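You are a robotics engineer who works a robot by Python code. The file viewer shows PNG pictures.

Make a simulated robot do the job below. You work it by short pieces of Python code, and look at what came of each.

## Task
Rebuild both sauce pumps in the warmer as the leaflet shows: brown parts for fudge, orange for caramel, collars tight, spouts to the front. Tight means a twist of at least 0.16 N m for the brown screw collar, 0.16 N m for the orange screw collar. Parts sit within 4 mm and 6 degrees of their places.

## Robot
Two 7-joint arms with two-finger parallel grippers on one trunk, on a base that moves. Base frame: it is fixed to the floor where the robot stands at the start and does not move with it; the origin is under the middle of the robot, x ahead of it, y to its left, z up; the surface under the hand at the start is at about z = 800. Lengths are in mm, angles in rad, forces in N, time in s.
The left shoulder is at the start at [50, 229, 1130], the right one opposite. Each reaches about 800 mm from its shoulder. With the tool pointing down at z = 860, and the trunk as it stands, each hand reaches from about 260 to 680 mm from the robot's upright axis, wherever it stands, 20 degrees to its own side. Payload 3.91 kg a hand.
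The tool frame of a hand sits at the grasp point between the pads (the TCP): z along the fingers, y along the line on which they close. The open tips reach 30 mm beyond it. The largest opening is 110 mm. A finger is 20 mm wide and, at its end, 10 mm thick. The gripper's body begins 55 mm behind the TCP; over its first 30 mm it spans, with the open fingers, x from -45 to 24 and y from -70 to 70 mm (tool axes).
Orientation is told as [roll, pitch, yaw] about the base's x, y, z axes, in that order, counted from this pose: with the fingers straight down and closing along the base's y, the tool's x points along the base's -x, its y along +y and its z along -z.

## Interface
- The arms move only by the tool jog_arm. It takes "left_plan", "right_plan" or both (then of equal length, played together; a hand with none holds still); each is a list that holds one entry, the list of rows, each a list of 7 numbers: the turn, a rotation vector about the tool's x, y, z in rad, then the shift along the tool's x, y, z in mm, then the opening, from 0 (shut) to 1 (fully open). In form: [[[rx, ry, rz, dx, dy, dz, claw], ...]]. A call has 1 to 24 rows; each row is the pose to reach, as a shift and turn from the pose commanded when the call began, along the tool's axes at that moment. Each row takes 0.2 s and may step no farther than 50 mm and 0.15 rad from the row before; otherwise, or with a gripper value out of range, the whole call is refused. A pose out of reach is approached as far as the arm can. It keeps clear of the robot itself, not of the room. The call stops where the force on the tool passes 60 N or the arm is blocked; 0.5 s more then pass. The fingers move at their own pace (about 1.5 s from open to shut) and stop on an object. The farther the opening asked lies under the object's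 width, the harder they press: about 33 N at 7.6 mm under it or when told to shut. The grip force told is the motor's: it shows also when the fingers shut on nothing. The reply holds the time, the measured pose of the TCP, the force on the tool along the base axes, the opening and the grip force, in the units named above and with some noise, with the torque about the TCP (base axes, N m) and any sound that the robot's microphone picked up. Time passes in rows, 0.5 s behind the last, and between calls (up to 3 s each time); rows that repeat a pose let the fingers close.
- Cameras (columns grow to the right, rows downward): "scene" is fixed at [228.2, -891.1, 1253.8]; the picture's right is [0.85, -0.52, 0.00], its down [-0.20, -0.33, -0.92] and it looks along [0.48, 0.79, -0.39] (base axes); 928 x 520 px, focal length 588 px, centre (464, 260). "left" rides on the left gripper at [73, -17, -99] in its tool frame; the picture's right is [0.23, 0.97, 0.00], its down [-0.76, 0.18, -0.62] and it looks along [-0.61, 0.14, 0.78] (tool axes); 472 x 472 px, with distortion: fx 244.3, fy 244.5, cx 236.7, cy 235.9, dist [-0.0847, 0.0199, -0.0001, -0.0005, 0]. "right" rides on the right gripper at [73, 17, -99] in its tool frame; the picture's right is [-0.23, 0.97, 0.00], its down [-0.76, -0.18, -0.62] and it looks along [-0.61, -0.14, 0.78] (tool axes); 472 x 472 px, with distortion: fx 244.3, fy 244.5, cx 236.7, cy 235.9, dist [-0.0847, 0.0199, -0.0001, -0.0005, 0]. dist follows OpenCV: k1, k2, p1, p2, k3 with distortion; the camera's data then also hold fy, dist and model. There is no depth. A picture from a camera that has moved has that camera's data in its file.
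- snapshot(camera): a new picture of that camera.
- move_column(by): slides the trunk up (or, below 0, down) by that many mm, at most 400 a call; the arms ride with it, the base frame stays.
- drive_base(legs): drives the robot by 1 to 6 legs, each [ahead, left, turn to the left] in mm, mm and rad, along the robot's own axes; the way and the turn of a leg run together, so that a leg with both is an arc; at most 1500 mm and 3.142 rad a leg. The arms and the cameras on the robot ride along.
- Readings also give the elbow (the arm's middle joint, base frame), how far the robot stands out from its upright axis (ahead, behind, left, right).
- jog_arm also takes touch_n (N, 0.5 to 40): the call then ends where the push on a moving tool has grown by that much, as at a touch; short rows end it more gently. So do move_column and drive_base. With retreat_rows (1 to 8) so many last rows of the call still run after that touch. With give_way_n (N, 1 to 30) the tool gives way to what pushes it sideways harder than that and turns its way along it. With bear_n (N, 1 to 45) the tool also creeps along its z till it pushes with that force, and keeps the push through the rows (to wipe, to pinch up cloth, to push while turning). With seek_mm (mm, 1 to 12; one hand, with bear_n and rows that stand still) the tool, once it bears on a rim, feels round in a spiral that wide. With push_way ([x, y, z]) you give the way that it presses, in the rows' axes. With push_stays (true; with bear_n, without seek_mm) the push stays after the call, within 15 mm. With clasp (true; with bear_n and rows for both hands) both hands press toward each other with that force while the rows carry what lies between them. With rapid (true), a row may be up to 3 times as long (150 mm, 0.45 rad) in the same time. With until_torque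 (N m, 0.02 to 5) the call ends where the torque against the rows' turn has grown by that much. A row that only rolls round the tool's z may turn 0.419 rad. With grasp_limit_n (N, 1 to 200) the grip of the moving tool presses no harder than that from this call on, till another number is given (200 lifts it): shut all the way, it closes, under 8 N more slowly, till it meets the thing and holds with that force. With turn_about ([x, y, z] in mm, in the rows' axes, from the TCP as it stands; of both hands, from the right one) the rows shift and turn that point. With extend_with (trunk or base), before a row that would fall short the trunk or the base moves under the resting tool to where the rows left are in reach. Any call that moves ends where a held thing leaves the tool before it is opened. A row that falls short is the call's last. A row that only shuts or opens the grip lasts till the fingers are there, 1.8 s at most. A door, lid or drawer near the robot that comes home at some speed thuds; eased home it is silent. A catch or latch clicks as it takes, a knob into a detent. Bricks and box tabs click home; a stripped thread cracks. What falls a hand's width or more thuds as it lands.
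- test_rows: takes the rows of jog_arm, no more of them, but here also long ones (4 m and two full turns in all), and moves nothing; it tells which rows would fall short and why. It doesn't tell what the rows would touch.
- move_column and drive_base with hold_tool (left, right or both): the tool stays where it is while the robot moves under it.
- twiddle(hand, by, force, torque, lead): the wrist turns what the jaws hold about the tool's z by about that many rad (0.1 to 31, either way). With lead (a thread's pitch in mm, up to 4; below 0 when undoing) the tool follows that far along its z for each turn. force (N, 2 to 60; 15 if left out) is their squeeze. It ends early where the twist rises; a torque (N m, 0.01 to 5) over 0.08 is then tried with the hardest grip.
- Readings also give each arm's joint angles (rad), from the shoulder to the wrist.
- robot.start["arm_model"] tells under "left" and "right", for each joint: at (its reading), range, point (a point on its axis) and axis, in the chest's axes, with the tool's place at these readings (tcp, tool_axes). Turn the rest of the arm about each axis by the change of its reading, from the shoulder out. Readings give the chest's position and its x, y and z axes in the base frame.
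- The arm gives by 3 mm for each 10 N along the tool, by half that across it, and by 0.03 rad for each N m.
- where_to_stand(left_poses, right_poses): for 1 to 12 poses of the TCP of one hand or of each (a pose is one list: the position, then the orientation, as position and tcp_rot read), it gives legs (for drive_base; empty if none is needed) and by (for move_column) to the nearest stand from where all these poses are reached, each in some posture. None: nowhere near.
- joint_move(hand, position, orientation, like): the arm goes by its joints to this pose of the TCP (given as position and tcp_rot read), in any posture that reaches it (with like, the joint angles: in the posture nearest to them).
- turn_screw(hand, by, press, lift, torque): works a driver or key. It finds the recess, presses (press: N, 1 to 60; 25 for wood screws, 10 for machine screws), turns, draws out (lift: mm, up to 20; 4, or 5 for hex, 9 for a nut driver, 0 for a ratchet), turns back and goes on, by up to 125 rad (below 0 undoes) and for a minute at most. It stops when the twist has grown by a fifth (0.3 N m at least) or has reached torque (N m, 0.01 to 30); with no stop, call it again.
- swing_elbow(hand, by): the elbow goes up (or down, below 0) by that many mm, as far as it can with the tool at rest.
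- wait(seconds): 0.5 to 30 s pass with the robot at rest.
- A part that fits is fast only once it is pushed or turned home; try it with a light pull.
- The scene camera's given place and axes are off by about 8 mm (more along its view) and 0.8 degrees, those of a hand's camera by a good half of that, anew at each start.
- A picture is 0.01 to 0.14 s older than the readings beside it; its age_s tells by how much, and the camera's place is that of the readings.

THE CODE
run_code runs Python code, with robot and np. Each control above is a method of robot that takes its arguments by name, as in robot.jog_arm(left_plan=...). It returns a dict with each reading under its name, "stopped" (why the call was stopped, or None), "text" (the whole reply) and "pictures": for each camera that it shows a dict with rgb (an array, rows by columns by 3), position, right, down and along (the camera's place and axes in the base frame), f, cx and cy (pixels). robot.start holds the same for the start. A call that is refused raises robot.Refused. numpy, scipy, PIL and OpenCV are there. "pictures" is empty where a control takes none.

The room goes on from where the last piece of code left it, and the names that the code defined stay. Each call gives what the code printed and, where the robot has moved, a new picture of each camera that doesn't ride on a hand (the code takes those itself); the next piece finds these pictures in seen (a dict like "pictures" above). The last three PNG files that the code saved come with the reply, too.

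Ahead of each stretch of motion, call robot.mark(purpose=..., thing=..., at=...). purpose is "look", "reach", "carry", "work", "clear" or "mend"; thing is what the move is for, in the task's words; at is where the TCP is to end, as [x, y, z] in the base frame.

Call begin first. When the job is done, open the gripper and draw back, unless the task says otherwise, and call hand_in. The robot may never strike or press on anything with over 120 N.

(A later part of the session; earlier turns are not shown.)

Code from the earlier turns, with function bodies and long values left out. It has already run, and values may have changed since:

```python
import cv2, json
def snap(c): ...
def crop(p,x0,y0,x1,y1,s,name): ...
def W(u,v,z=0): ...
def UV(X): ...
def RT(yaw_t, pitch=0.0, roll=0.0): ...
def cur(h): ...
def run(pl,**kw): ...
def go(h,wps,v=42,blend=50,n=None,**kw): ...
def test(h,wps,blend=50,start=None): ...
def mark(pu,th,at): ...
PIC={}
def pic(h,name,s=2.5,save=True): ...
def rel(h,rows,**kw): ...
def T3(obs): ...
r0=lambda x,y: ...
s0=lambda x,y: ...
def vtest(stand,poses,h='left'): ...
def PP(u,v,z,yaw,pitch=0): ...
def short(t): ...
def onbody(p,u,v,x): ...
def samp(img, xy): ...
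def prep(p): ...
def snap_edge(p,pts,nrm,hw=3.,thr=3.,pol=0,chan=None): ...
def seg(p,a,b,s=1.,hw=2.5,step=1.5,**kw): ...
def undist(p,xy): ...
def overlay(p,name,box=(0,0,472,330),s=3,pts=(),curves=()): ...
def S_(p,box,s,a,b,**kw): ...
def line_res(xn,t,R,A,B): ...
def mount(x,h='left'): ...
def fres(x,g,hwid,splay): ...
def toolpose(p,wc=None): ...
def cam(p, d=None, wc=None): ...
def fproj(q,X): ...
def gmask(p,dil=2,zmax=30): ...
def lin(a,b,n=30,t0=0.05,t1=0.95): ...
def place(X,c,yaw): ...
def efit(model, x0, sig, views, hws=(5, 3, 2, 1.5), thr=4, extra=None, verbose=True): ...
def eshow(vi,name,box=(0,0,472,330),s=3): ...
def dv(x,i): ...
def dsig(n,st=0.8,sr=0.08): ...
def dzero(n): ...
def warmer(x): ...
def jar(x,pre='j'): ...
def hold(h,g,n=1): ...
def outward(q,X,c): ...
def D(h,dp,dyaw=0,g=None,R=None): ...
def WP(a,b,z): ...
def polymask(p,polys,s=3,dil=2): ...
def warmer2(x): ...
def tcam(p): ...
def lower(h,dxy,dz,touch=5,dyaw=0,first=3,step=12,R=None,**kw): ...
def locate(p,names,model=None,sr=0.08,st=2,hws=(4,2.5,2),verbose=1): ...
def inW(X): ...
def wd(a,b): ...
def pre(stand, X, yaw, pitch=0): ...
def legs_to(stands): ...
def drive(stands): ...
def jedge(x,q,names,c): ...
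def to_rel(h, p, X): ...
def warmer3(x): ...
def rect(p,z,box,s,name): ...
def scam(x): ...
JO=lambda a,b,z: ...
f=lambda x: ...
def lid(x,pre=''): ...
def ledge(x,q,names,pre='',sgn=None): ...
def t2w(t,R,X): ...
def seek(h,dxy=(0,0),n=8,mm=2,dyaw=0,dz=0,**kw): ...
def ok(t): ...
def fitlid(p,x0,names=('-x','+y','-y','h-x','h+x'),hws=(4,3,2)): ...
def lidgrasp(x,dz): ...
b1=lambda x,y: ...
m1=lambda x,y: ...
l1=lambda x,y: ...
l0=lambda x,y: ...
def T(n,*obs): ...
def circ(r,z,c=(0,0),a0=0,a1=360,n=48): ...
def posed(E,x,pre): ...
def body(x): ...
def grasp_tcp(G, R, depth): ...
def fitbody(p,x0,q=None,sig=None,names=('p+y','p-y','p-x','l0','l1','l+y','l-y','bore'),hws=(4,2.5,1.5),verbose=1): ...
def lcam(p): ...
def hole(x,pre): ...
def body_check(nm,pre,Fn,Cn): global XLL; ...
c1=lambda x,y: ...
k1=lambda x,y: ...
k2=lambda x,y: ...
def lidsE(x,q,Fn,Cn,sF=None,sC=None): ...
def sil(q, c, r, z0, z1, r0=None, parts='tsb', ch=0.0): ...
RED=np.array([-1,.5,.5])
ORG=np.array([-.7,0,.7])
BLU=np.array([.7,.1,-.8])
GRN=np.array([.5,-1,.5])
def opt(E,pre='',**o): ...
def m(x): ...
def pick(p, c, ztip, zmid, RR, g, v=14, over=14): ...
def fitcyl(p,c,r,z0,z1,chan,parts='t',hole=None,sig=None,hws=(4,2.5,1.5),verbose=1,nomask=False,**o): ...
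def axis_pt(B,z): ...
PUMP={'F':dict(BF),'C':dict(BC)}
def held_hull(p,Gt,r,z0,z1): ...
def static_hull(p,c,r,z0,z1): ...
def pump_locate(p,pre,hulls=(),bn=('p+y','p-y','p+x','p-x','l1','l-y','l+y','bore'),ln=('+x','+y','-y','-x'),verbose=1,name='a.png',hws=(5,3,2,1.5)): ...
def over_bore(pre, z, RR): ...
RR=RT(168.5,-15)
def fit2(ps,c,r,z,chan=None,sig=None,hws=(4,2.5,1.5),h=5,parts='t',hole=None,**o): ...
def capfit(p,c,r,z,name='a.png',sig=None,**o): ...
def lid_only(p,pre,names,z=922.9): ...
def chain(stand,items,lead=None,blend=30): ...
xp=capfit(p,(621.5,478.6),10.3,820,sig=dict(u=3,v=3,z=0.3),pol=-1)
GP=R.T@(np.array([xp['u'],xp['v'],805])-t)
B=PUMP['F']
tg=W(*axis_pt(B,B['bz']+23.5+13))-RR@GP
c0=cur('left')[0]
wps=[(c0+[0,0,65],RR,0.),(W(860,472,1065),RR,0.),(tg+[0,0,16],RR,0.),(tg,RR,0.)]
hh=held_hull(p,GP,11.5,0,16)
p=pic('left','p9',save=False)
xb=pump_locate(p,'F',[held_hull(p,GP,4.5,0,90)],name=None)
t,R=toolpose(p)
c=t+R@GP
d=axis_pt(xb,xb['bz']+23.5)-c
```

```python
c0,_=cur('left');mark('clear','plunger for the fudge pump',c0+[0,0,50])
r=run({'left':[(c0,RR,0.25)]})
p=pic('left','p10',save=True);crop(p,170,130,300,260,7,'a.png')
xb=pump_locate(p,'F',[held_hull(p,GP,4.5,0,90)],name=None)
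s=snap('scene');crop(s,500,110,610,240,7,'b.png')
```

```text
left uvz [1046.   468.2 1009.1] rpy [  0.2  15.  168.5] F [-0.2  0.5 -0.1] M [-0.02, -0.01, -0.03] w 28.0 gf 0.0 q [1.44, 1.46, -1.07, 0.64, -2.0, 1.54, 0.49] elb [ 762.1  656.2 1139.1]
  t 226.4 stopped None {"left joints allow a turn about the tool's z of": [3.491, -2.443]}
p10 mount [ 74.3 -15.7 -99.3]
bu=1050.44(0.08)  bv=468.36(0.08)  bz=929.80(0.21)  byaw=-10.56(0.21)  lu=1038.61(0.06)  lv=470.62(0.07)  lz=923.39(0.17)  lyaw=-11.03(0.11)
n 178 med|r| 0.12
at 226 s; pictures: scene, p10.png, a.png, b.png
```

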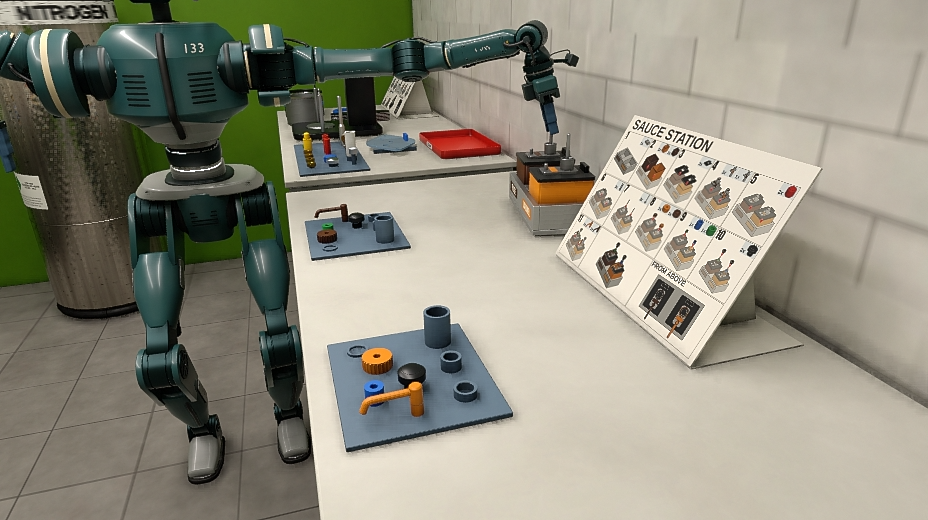

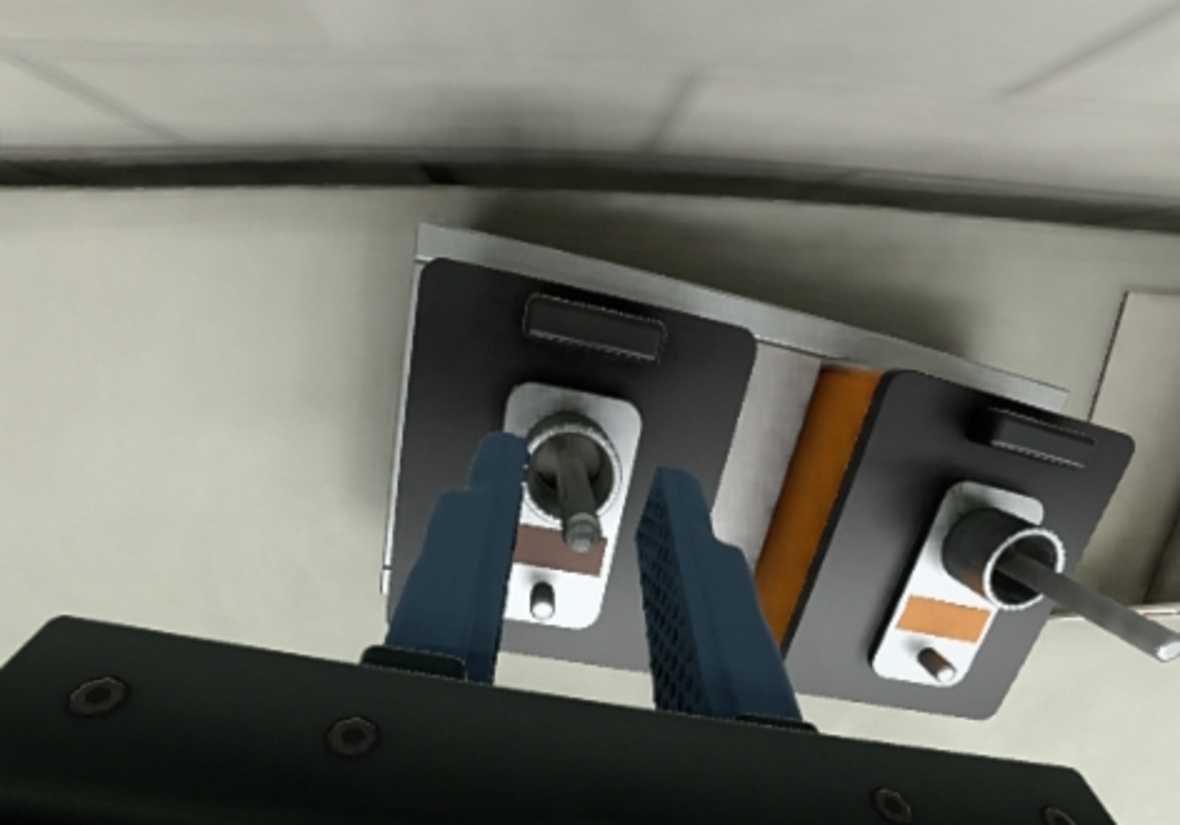

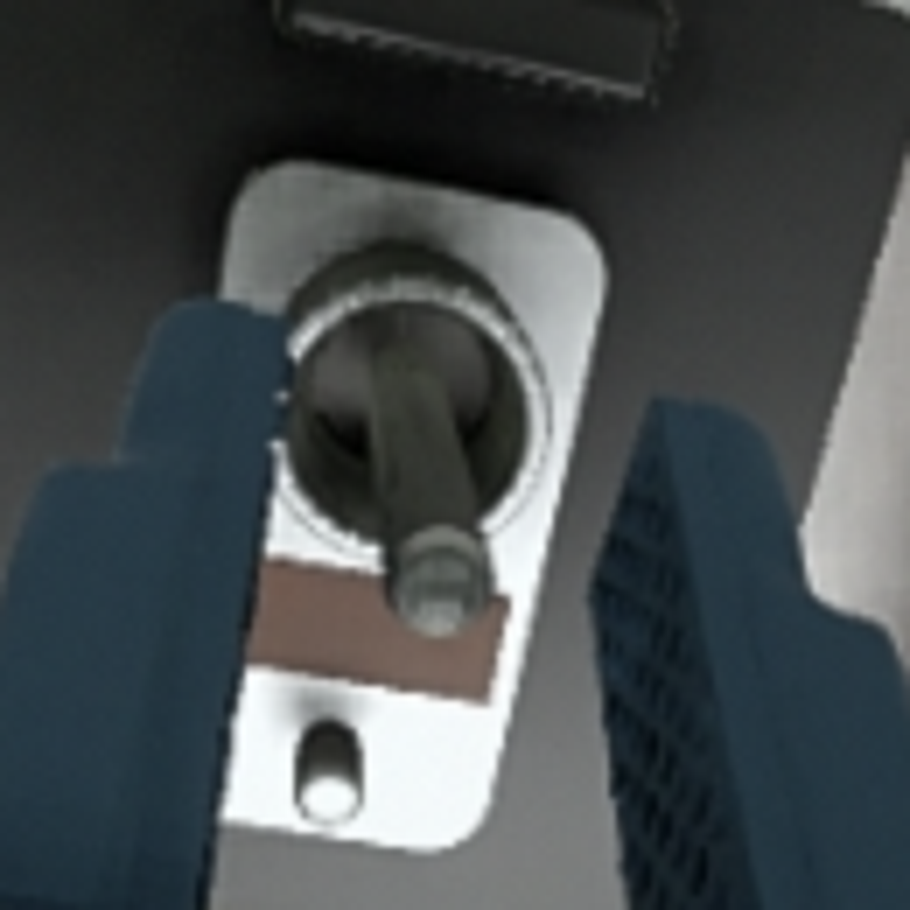

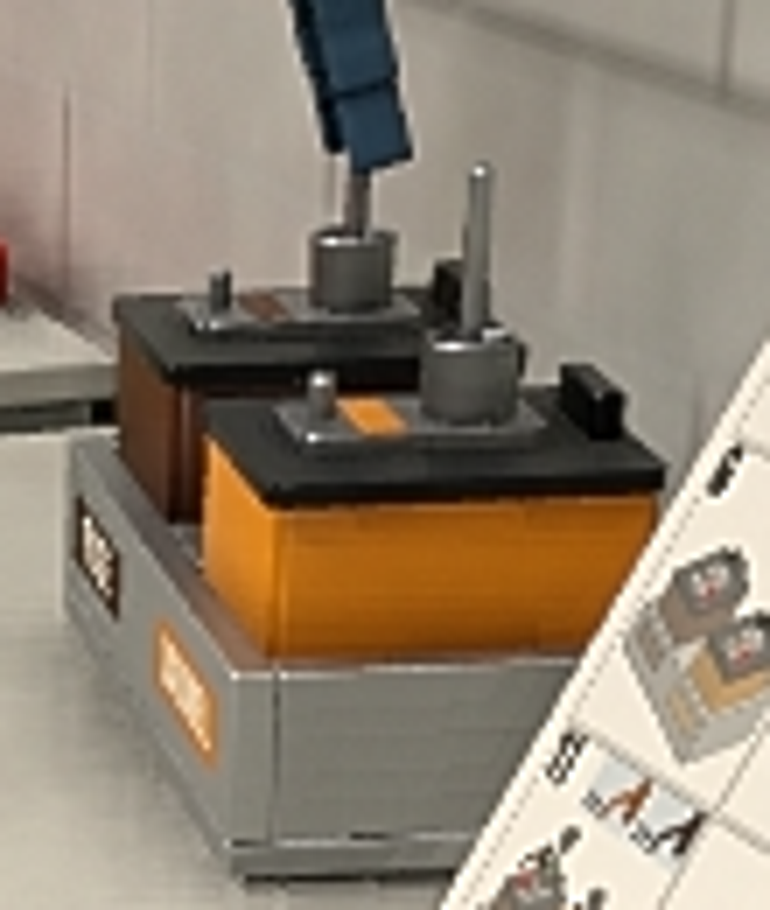

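```python
def rodE(q,top,foot,r=4.0,ch=1.0,t0=.45,t1=.93):
    top=np.array(top,float);foot=np.array(foot,float);ax=(top-foot)/np.linalg.norm(top-foot)
    E={}
    w=q['position']-top;w-=ax*(w@ax);dd=np.linalg.norm(w);w/=dd;n=np.cross(ax,w);b=np.arccos(min(r/dd,1))
    for nm,sg in (('s1',1),('s2',-1)):
        o=r*(w*np.cos(b)+sg*n*np.sin(b));E[nm]=lin(foot+o,top+o,16,t0,t1)
    a=np.linspace(b+0.05,2*np.pi-b-0.05,30)
    E['t']=top-ax*ch+r*(np.cos(a)[:,None]*w+np.sin(a)[:,None]*n)
    return E
def rodfit(p,xb,h=52.3,sig=None,name='a.png',box=(190,150,280,240),s=10,x0=None,parts=('s1','s2','t'),t0=.45,t1=.93,hws=(3,2,1.5,1)):
    p.pop('mask',None);q=cam(p);nz=xb['bz']+23.5
    def m(x):
        E=rodE(q,(xb['bu']+x['du'],xb['bv']+x['dv'],nz+x['h']),(xb['bu']+x['fu'],xb['bv']+x['fv'],nz-27),x['r'],t0=t0,t1=t1)
        return [(q,{k:(E[k],dict(thr=2.5)) for k in parts})]
    xx=dict(du=0,dv=0,h=h,fu=0,fv=0,r=4.0);xx.update(x0 or {})
    x=efit(m,xx,sig or dict(du=3,dv=3,fu=0.7,fv=0.7,r=0.2),[p],hws=hws)
    if name: eshow(0,name,box,s)
    return x
xF=pump_locate(PIC['p10'],'F',[held_hull(PIC['p10'],GP,4.5,0,90)],name=None)
rF=rodfit(PIC['p10'],xF)
xC=pump_locate(PIC['p5'],'C',[held_hull(PIC['p5'],GP,4.5,0,90)],name=None)
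rC=rodfit(PIC['p5'],xC,name='b.png')
xC2=pump_locate(PIC['p10'],'C',[],name=None,bn=('p+y','p+x','p-x','l1','l-y','l+y','bore'))
rC2=rodfit(PIC['p10'],xC2,name='c.png',box=(360,180,472,290),s=8,sig=dict(du=3,h=3,fu=0.7,fv=0.7,r=0.2),x0=dict(dv=rC['dv']))
```

```text
bu=1050.44(0.08)  bv=468.36(0.08)  bz=929.80(0.21)  byaw=-10.56(0.21)  lu=1038.61(0.06)  lv=470.62(0.07)  lz=923.39(0.17)  lyaw=-11.03(0.11)
n 178 med|r| 0.12
du=0.78(0.11)  dv=-0.55(0.07)  fu=0.30(0.67)  fv=-0.62(0.23)  r=4.07(0.05)
n 57 med|r| 0.15
bu=1021.74(0.08)  bv=320.29(0.07)  bz=928.62(0.21)  byaw=-11.45(0.20)  lu=1010.62(0.06)  lv=323.42(0.07)  lz=922.17(0.17)  lyaw=-11.69(0.11)
n 185 med|r| 0.14
du=-0.31(0.10)  dv=-0.94(0.07)  fu=0.24(0.67)  fv=-0.61(0.27)  r=3.99(0.05)
n 59 med|r| 0.16
bu=1021.35(0.12)  bv=320.99(0.21)  bz=929.81(0.23)  byaw=-11.93(0.24)  lu=1010.16(0.09)  lv=323.79(0.24)  lz=923.22(0.20)  lyaw=-11.69(0.13)
n 220 med|r| 0.17
du=0.19(0.16)  h=52.67(0.25)  fu=0.13(0.39)  fv=-0.07(0.65)  r=3.96(0.07)
n 37 med|r| 0.15
at 226 s; pictures: a.png, b.png, c.png
```

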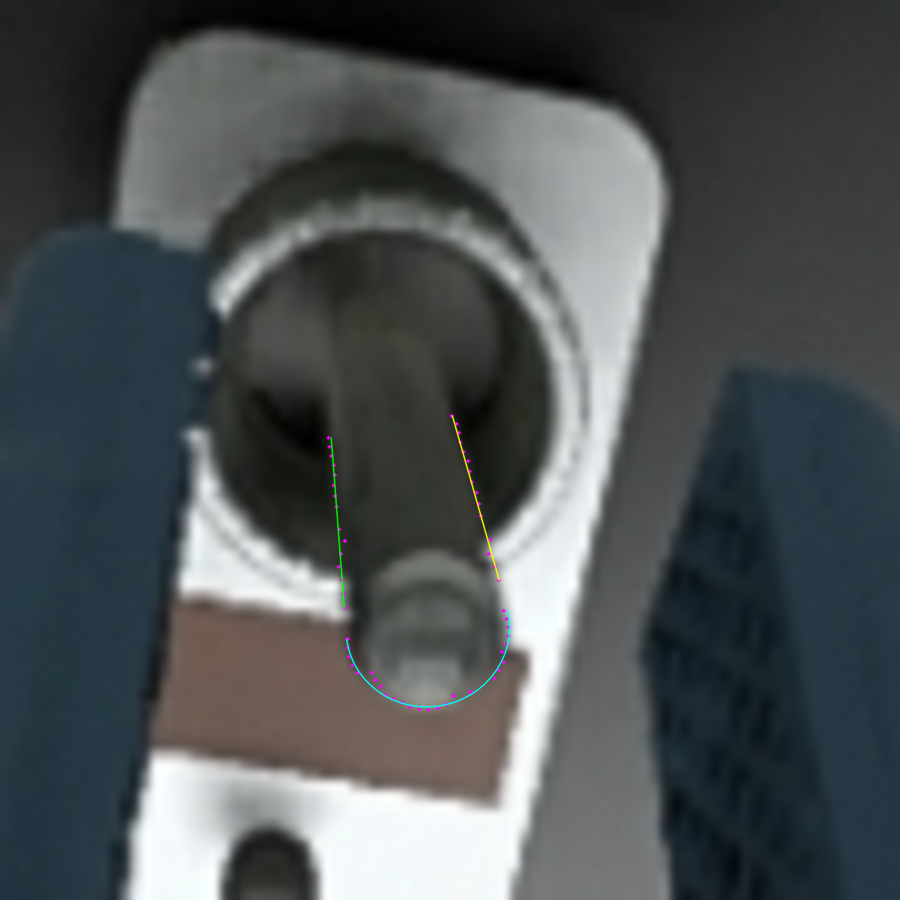

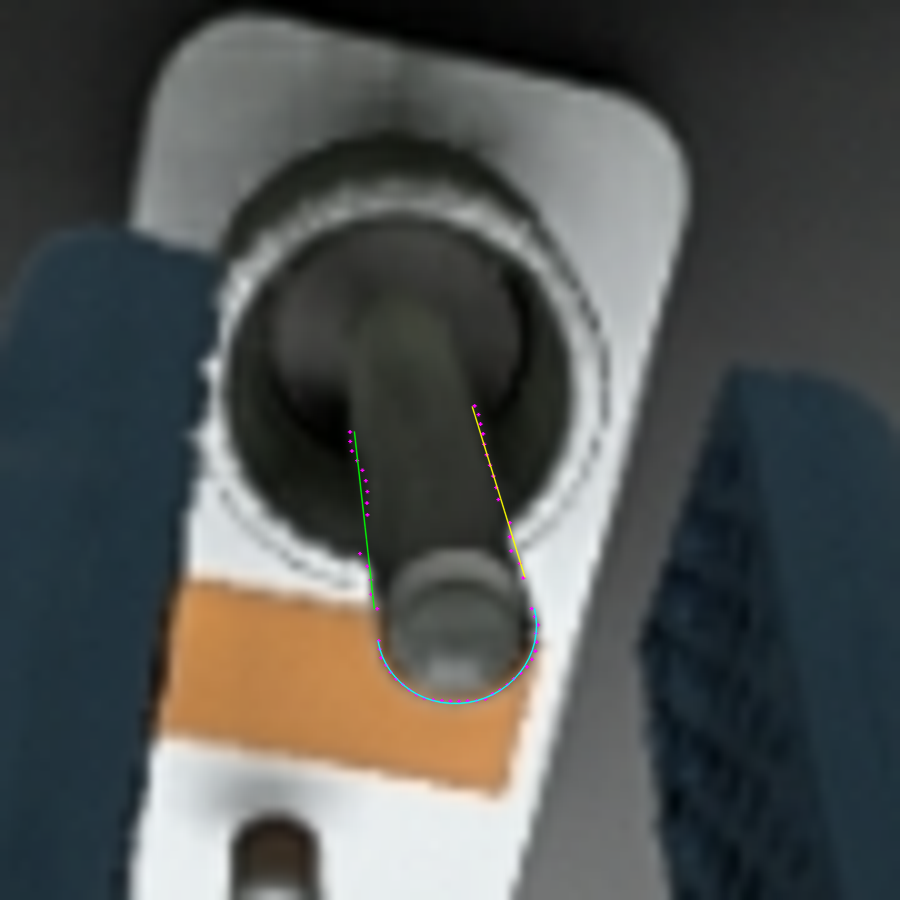

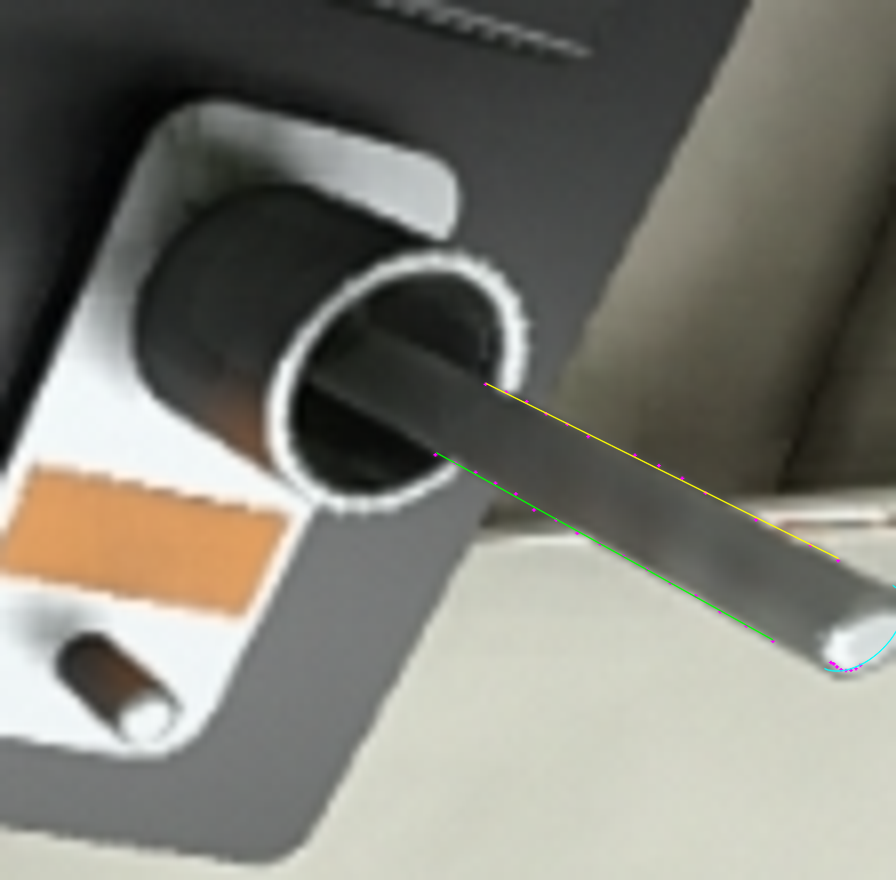

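```python
def qray(q,u,v):
    d=cv2.undistortPoints(np.array([[[u,v]]],float),np.array([[q['f'],0,q['cx']],[0,q['fy'],q['cy']],[0,0,1]]),np.array(q['dist'],float))[0,0]
    r=q['right']*d[0]+q['down']*d[1]+q['along'];return q['position'],r/np.linalg.norm(r)
def qonz(q,u,v,z):
    o,r=qray(q,u,v);return o+r*(z-o[2])/r[2]
def qonu(q,u,v,U):
    o,r=qray(q,u,v);return o+r*(U-o[0])/r[0]
for U in (1150,1160,1170,1180,1190):
    a=[qonu(cam(PIC['p10']),x/2.5,y/2.5,U)[1:] for x,y in ((688,82),(660,138))]
    b=[qonu(cam(PIC['p4']),x/2.5,y/2.5,U)[1:] for x,y in ((250,5),(300,55))]
    print(U,np.round(a,1).tolist(),np.round(b,1).tolist())
crop(PIC['p10'],0,0,472,110,2.5,'a.png');crop(PIC['p4'],0,0,472,110,2.5,'b.png')
```

```text
1150 [[437.9, 935.5], [436.4, 885.7]] [[415.3, 892.8], [413.9, 857.8]]
1160 [[431.9, 905.3], [430.2, 847.4]] [[425.0, 867.9], [423.4, 829.0]]
1170 [[425.9, 875.1], [424.0, 809.1]] [[434.7, 842.9], [433.0, 800.1]]
1180 [[419.9, 844.9], [417.8, 770.7]] [[444.4, 817.9], [442.5, 771.3]]
1190 [[413.9, 814.7], [411.5, 732.4]] [[454.1, 793.0], [452.0, 742.5]]
at 226 s; pictures: a.png, b.png
```

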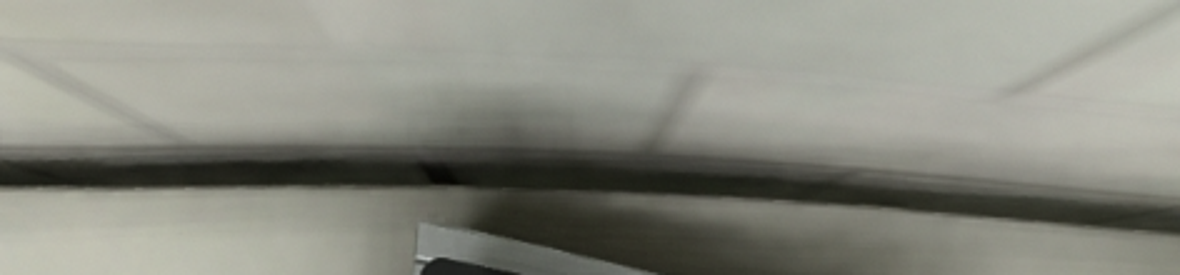

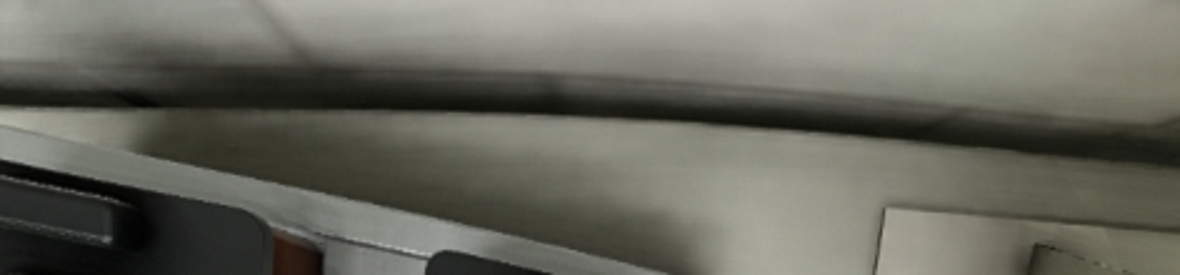

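```python
RV=RT(150,0)
hv=np.array([505.1,384.8,876])
c0,_=cur('left')
wps=[(c0+W(-12,2.4,45),RR,0.25),(W(700,410,985),RT(157,-6),0.45),(W(*hv)+[0,0,30],RV,0.5),(W(*hv),RV,0.5)]
r=test('left',wps,blend=40)
if r['text'].startswith('every'):
    mark('reach','brown screw collar',W(hv[0],hv[1],840))
    r=go('left',wps,blend=40)
    p=pic('left','k1_')
```

```text
17 every row is in reach
left uvz [505.4 387.1 873.7] rpy [  0.    0.3 150. ] F [-0.5  0.4 -0.1] M [0.0, 0.0, -0.03] w 55.5 gf 0.1 q [1.19, 1.18, -1.39, 2.14, -1.79, 1.51, 1.99] elb [ 738.4  577.1 1087.7]
  t 230.4 stopped None {"left joints allow a turn about the tool's z of": [4.887, -1.047]}
k1_ mount [ 73.5 -16.3 -98.3]
at 230 s; pictures: scene, k1_.png
```

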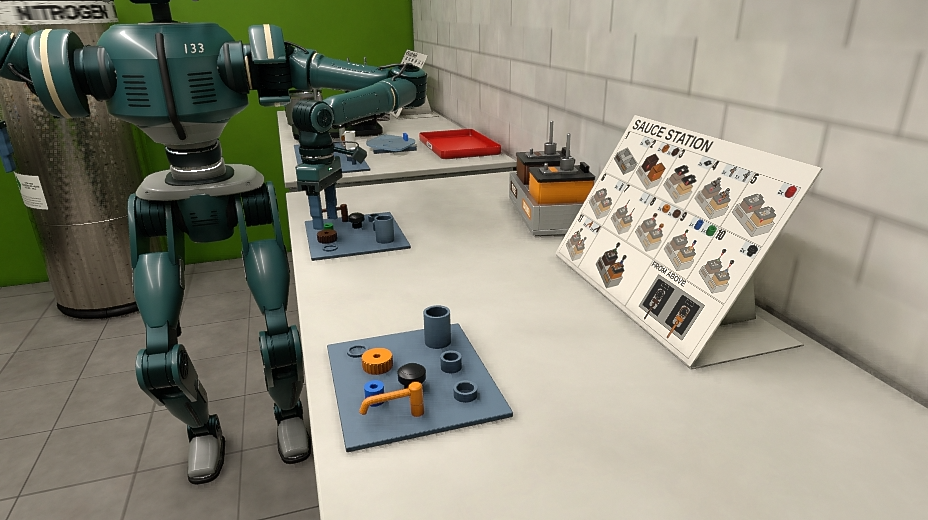

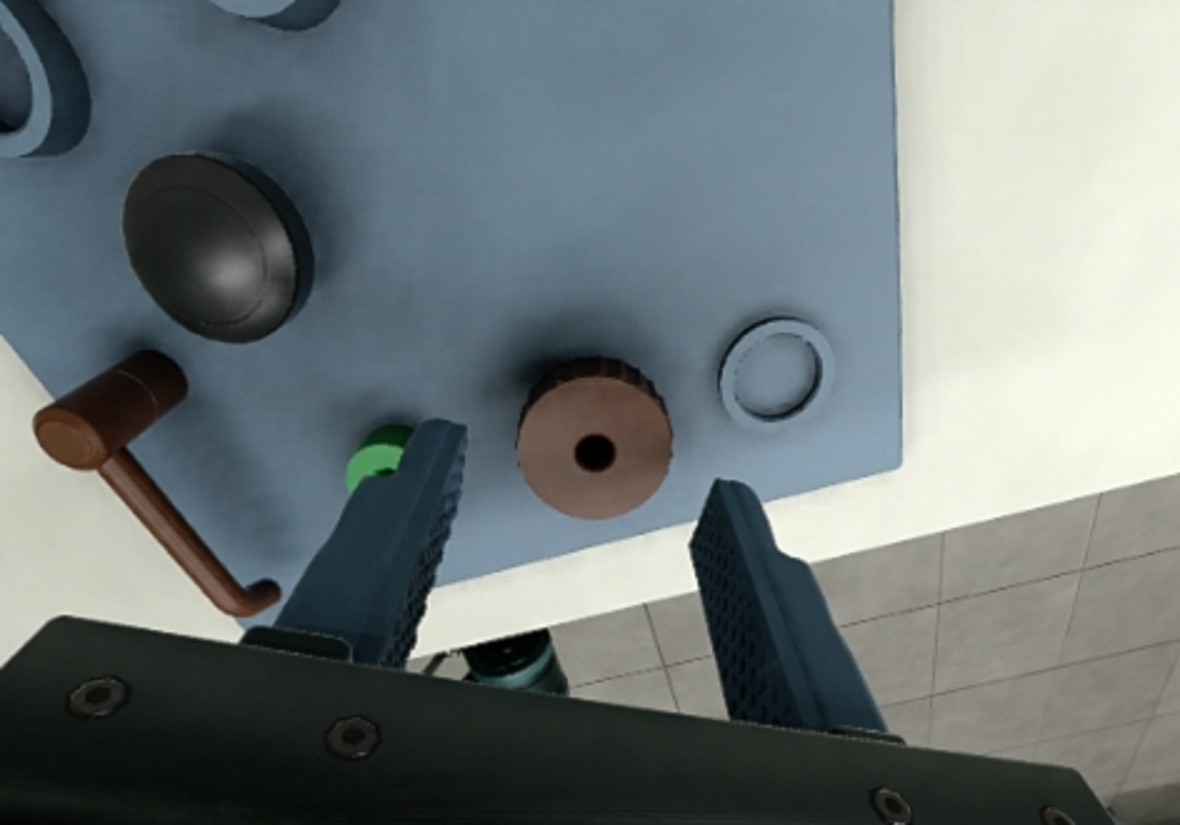

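```python
BRN=np.array([1.,0,-1.])
print(RED,ORG,BLU,GRN)
def collarfit(ps,c,z,chan,sig=None,r=20.2,hr=4.8,hws=(4,2.5,1.5),rim=True):
    for p in ps: p.pop('mask',None)
    def m(x):
        out=[]
        for p in ps:
            q=cam(p);E=opt(sil(q,(x['u'],x['v']),x['r'],x['z']-5,x['z'],parts='t'),chan=chan) if rim else {}
            E['h']=(circ(x['hr'],x['z'],(x['u'],x['v']),n=30),dict(pol=1))
            out.append((q,E))
        return out
    return efit(m,dict(u=c[0],v=c[1],z=z,r=r,hr=hr),sig or dict(u=3,v=3,z=1,r=1,hr=1),ps,hws=hws)
x=collarfit([PIC['v6'],PIC['k1_']],(505.1,384.8),823,ORG)
x1=collarfit([PIC['v6']],(505.1,384.8),823.1,ORG,sig=dict(u=3,v=3,r=1,hr=1))
x=collarfit([PIC['k1_']],(505.1,384.8),823.1,ORG,sig=dict(u=3,v=3,r=1,hr=1))
eshow(0,'a.png',(195,130,285,220),10)
```

```text
[-1.   0.5  0.5] [-0.7  0.   0.7] [ 0.7  0.1 -0.8] [ 0.5 -1.   0.5]
u=503.94(0.23)  v=384.36(0.06)  z=821.99(0.48)  r=20.27(0.10)  hr=5.43(0.06)
n 140 med|r| 0.22
u=504.04(0.12)  v=384.51(0.09)  r=20.16(0.11)  hr=5.28(0.10)
n 70 med|r| 0.06
u=504.59(0.08)  v=384.19(0.06)  r=20.08(0.08)  hr=5.40(0.06)
n 70 med|r| 0.1
at 230 s; pictures: a.png
```

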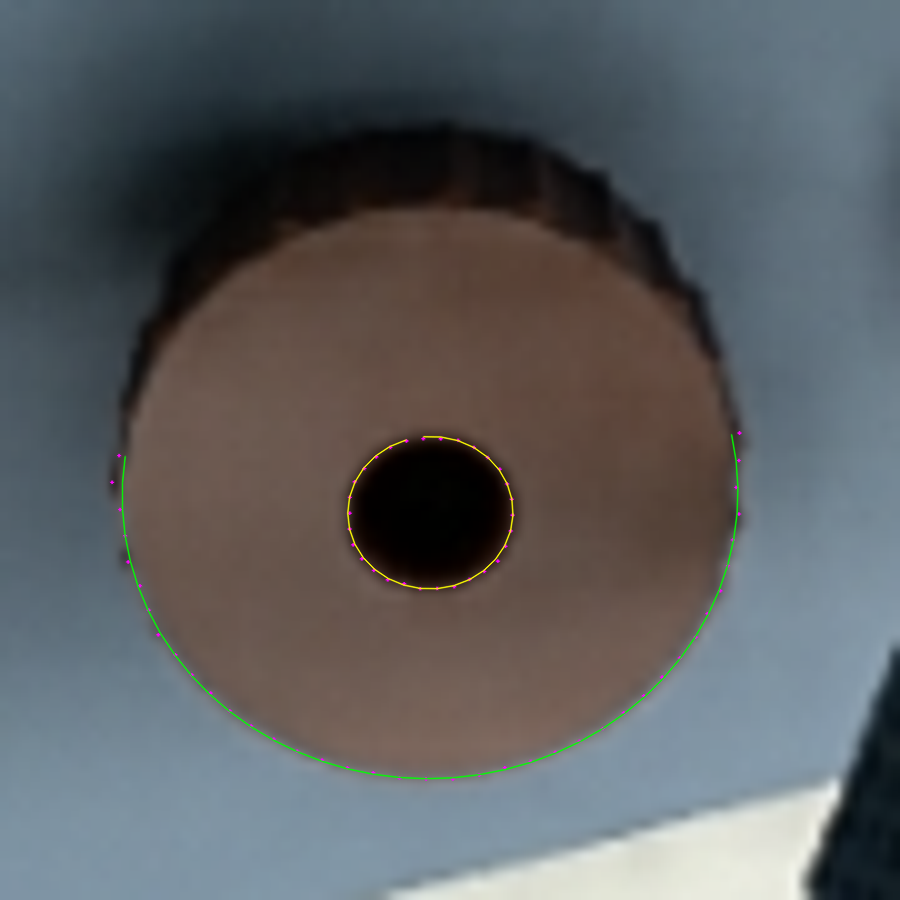

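```python
p=PIC['k1_']
r=pick(p,(x['u'],x['v']),810,815,RV,0.47,v=14)
p=pic('left','k2_',save=False)
x=collarfit([p],(504.6,384.2),823.1,ORG,sig=dict(u=3,v=3,z=1),r=20.1,hr=5.35)
eshow(0,'a.png',(180,140,300,260),8)
t,R=toolpose(p);GC=R.T@(np.array([x['u'],x['v'],x['z']])-t);print('collar top in tool',GC)
```

```text
left uvz [505.7 383.1 841.3] rpy [ -0.2  -0.2 150. ] F [-0.2 -0.8 -0.3] M [0.02, 0.05, 0.03] w 38.8 gf 32.9 q [1.13, 1.15, -1.42, 2.08, -1.85, 1.44, 1.97] elb [ 730.5  576.8 1076.9]
  t 232.3 stopped None {"left joints allow a turn about the tool's z of": [4.887, -1.047]}
k2_ mount [ 71.9 -17.1 -97.3]
u=504.44(0.31)  v=384.07(0.13)  z=823.68(0.45)
n 53 med|r| 0.14
collar top in tool [-0.9  0.1 16.8]
at 232 s; pictures: scene, a.png
```

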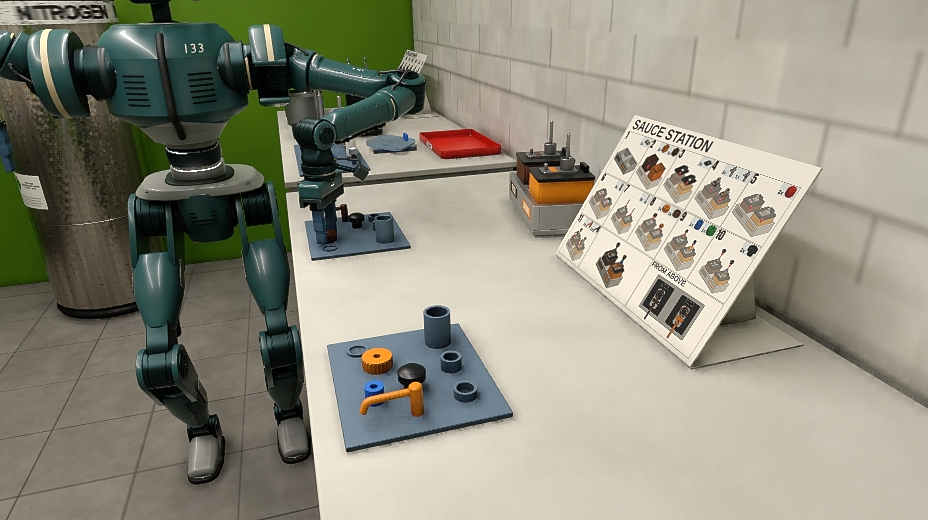

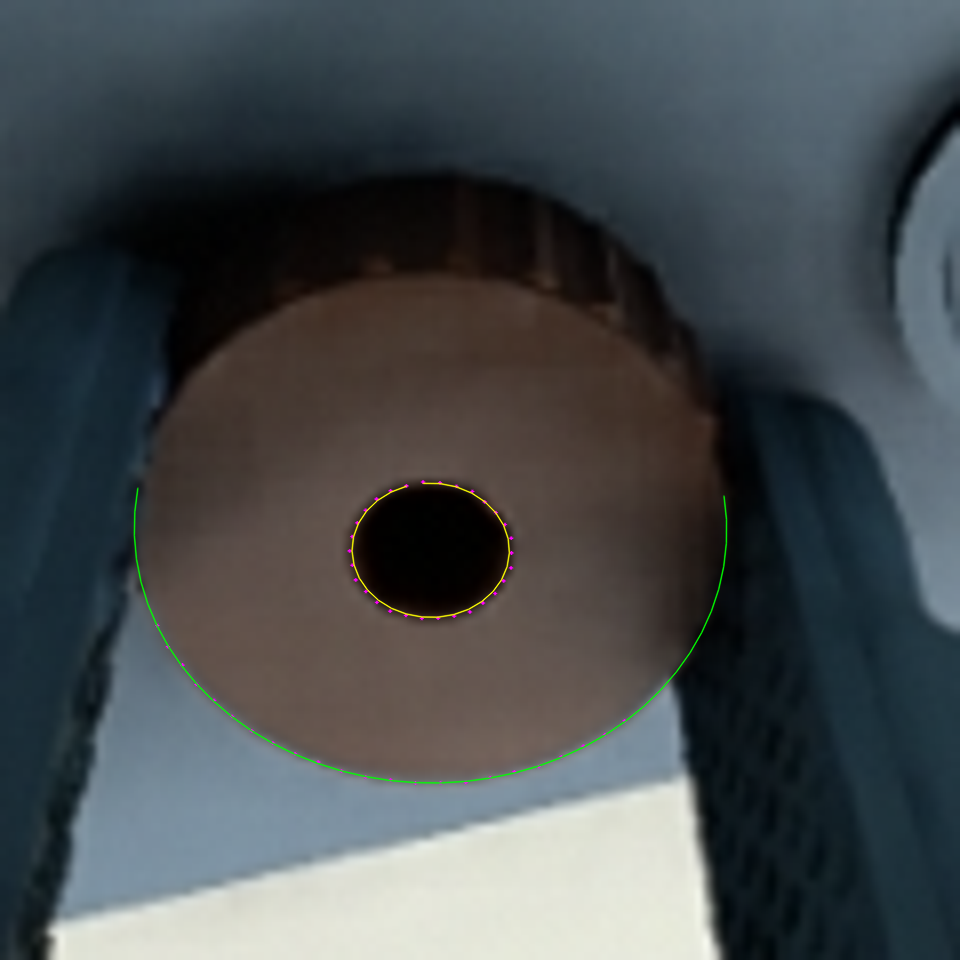

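```python
GC=np.array([-1.0,0.1,17.2])
SC=(234,520,-90)
p1,R1=pre(SC,(1015,472,1056),170,0);print(UV(p1))
c0,_=cur('left')
wps=[(c0+[0,0,70],RV,0.),(p1,R1,0.)]
r=test('left',wps,blend=45)
for S in ((234,520,-90),(226,520,-90),(234,490,-90)):
    print(S,chain(S,[((1015,472,1056),170,0),((1051,468,1050),170,0),((1051,468,972),170,0),((1051,468,972),90,0),((1051,468,972),10,0)],wps[:1]))
```

```text
[1006.3  711.  1056. ]
19 every row is in reach
(234, 520, -90) every row is in reach
(226, 520, -90) every row is in reach
(234, 490, -90) every row is in reach
at 232 s; pictures: scene
```

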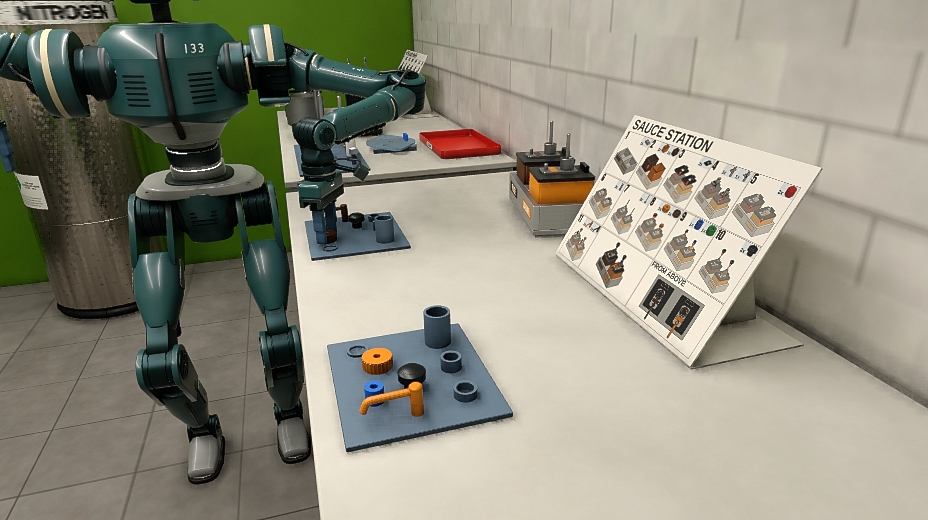

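```python
mark('carry','brown screw collar',W(1051,468,976))
r=go('left',wps,blend=45)
if not r['stopped']:
    r=drive([SC]);print(r['stands out'])
    p=pic('left','k3_')
```

```text
left uvz [1006.6  712.6 1054.2] rpy [  0.1   0.2 170.3] F [ 0.2  1.4 -0.6] M [-0.03, -0.02, 0.02] w 38.8 gf 33.0 q [1.17, 2.08, -1.15, 0.93, -1.46, 1.74, 0.3] elb [ 734.9  826.8 1194. ]
  t 236.6 stopped None {"left joints allow a turn about the tool's z of": [3.316, -2.618]}
legs [[232.72, 8.65, -0.01]] stand [ 234.3  525.2 1132.4] -90.0
left uvz [1016.1  478.5 1054.1] rpy [  0.4  -0.2 169.9] F [-0.2  0.1  0.3] M [-0.02, -0.01, 0.03] w 38.8 gf 32.6 q [1.18, 2.08, -1.15, 0.93, -1.45, 1.74, 0.29] elb [ 743.7  594.1 1189.7]
  t 238.6 stopped None {}
[423.0, 295.0, 883.0, 542.0]
k3_ mount [ 72.1 -16.2 -96.5]
at 239 s; pictures: scene, k3_.png
```

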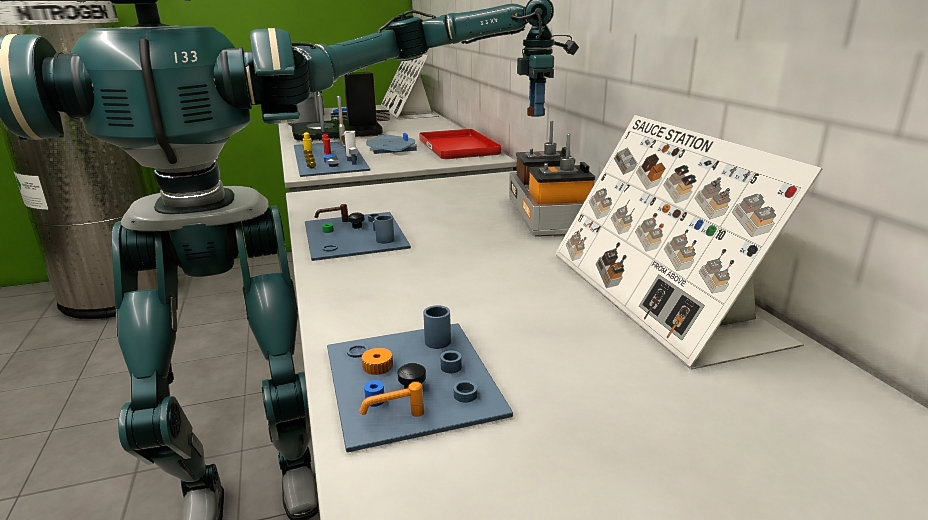

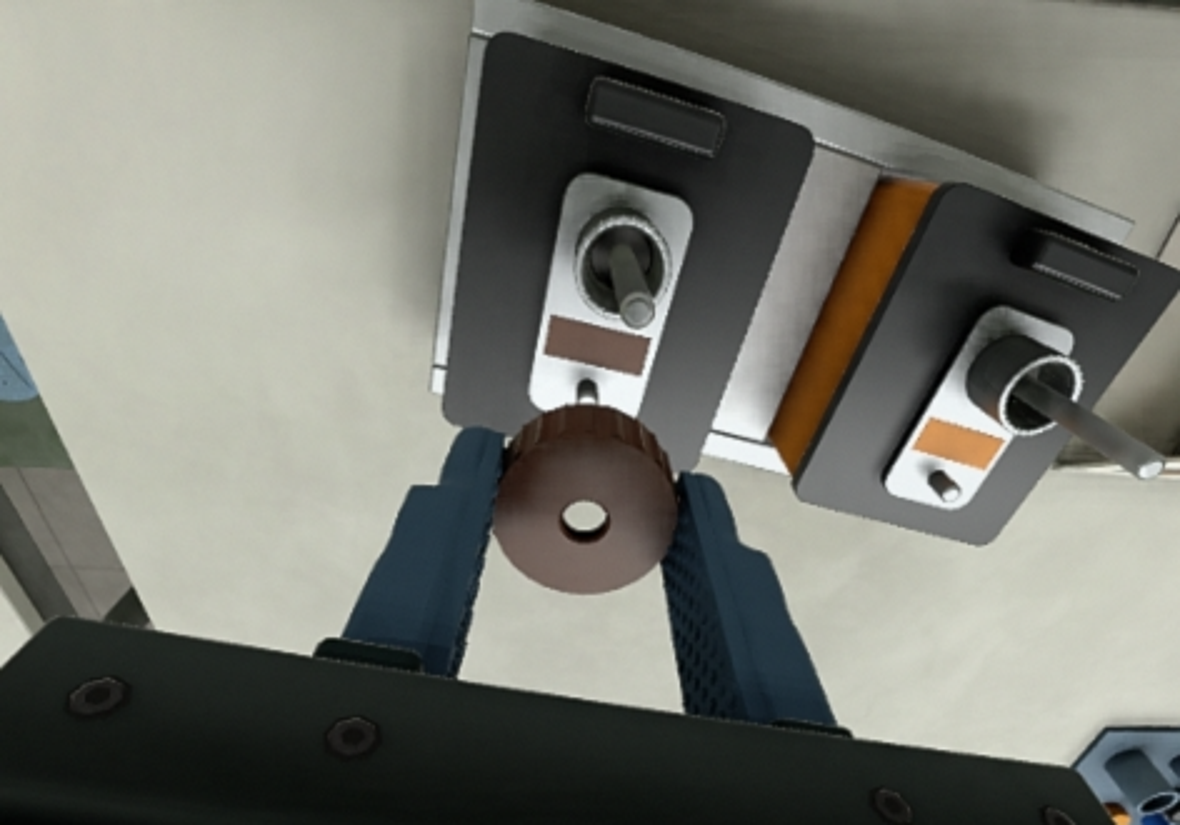

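```python
t,R=toolpose(p);c=t+R@GC
xb=pump_locate(p,'F',[held_hull(p,GC,21,-18,0),static_hull(p,(1051,468),4.5,930,1006)],name=None,ln=('+x','+y','-y'),bn=('p+y','p-y','p+x','l1','l-y','l+y','bore'))
eshow(0,'c.png',(160,0,340,200),5)
rF=rodfit(p,xb,h=52.5,box=(205,60,295,150))
x=collarfit([p],c[:2],c[2],ORG,sig=dict(u=2,v=2,z=0.5),r=20.1,hr=5.35)
eshow(0,'b.png',(180,140,300,260),8)
print('collar top',c,'in tool',R.T@(np.array([x['u'],x['v'],x['z']])-t))
```

```text
bu=1050.66(0.07)  bv=468.19(0.06)  bz=929.26(0.24)  byaw=-10.49(0.15)  lu=1038.77(0.06)  lv=470.26(0.06)  lz=922.70(0.22)  lyaw=-10.92(0.09)
n 234 med|r| 0.09
du=0.99(0.10)  dv=-0.48(0.08)  fu=0.55(0.63)  fv=-0.54(0.33)  r=4.08(0.05)
n 61 med|r| 0.11
u=1014.44(0.35)  v=478.17(0.11)  z=1035.80(0.49)
n 21 med|r| 0.18
collar top [1014.6  478.2 1035.6] in tool [-1.2  0.2 17. ]
at 239 s; pictures: c.png, a.png, b.png
```

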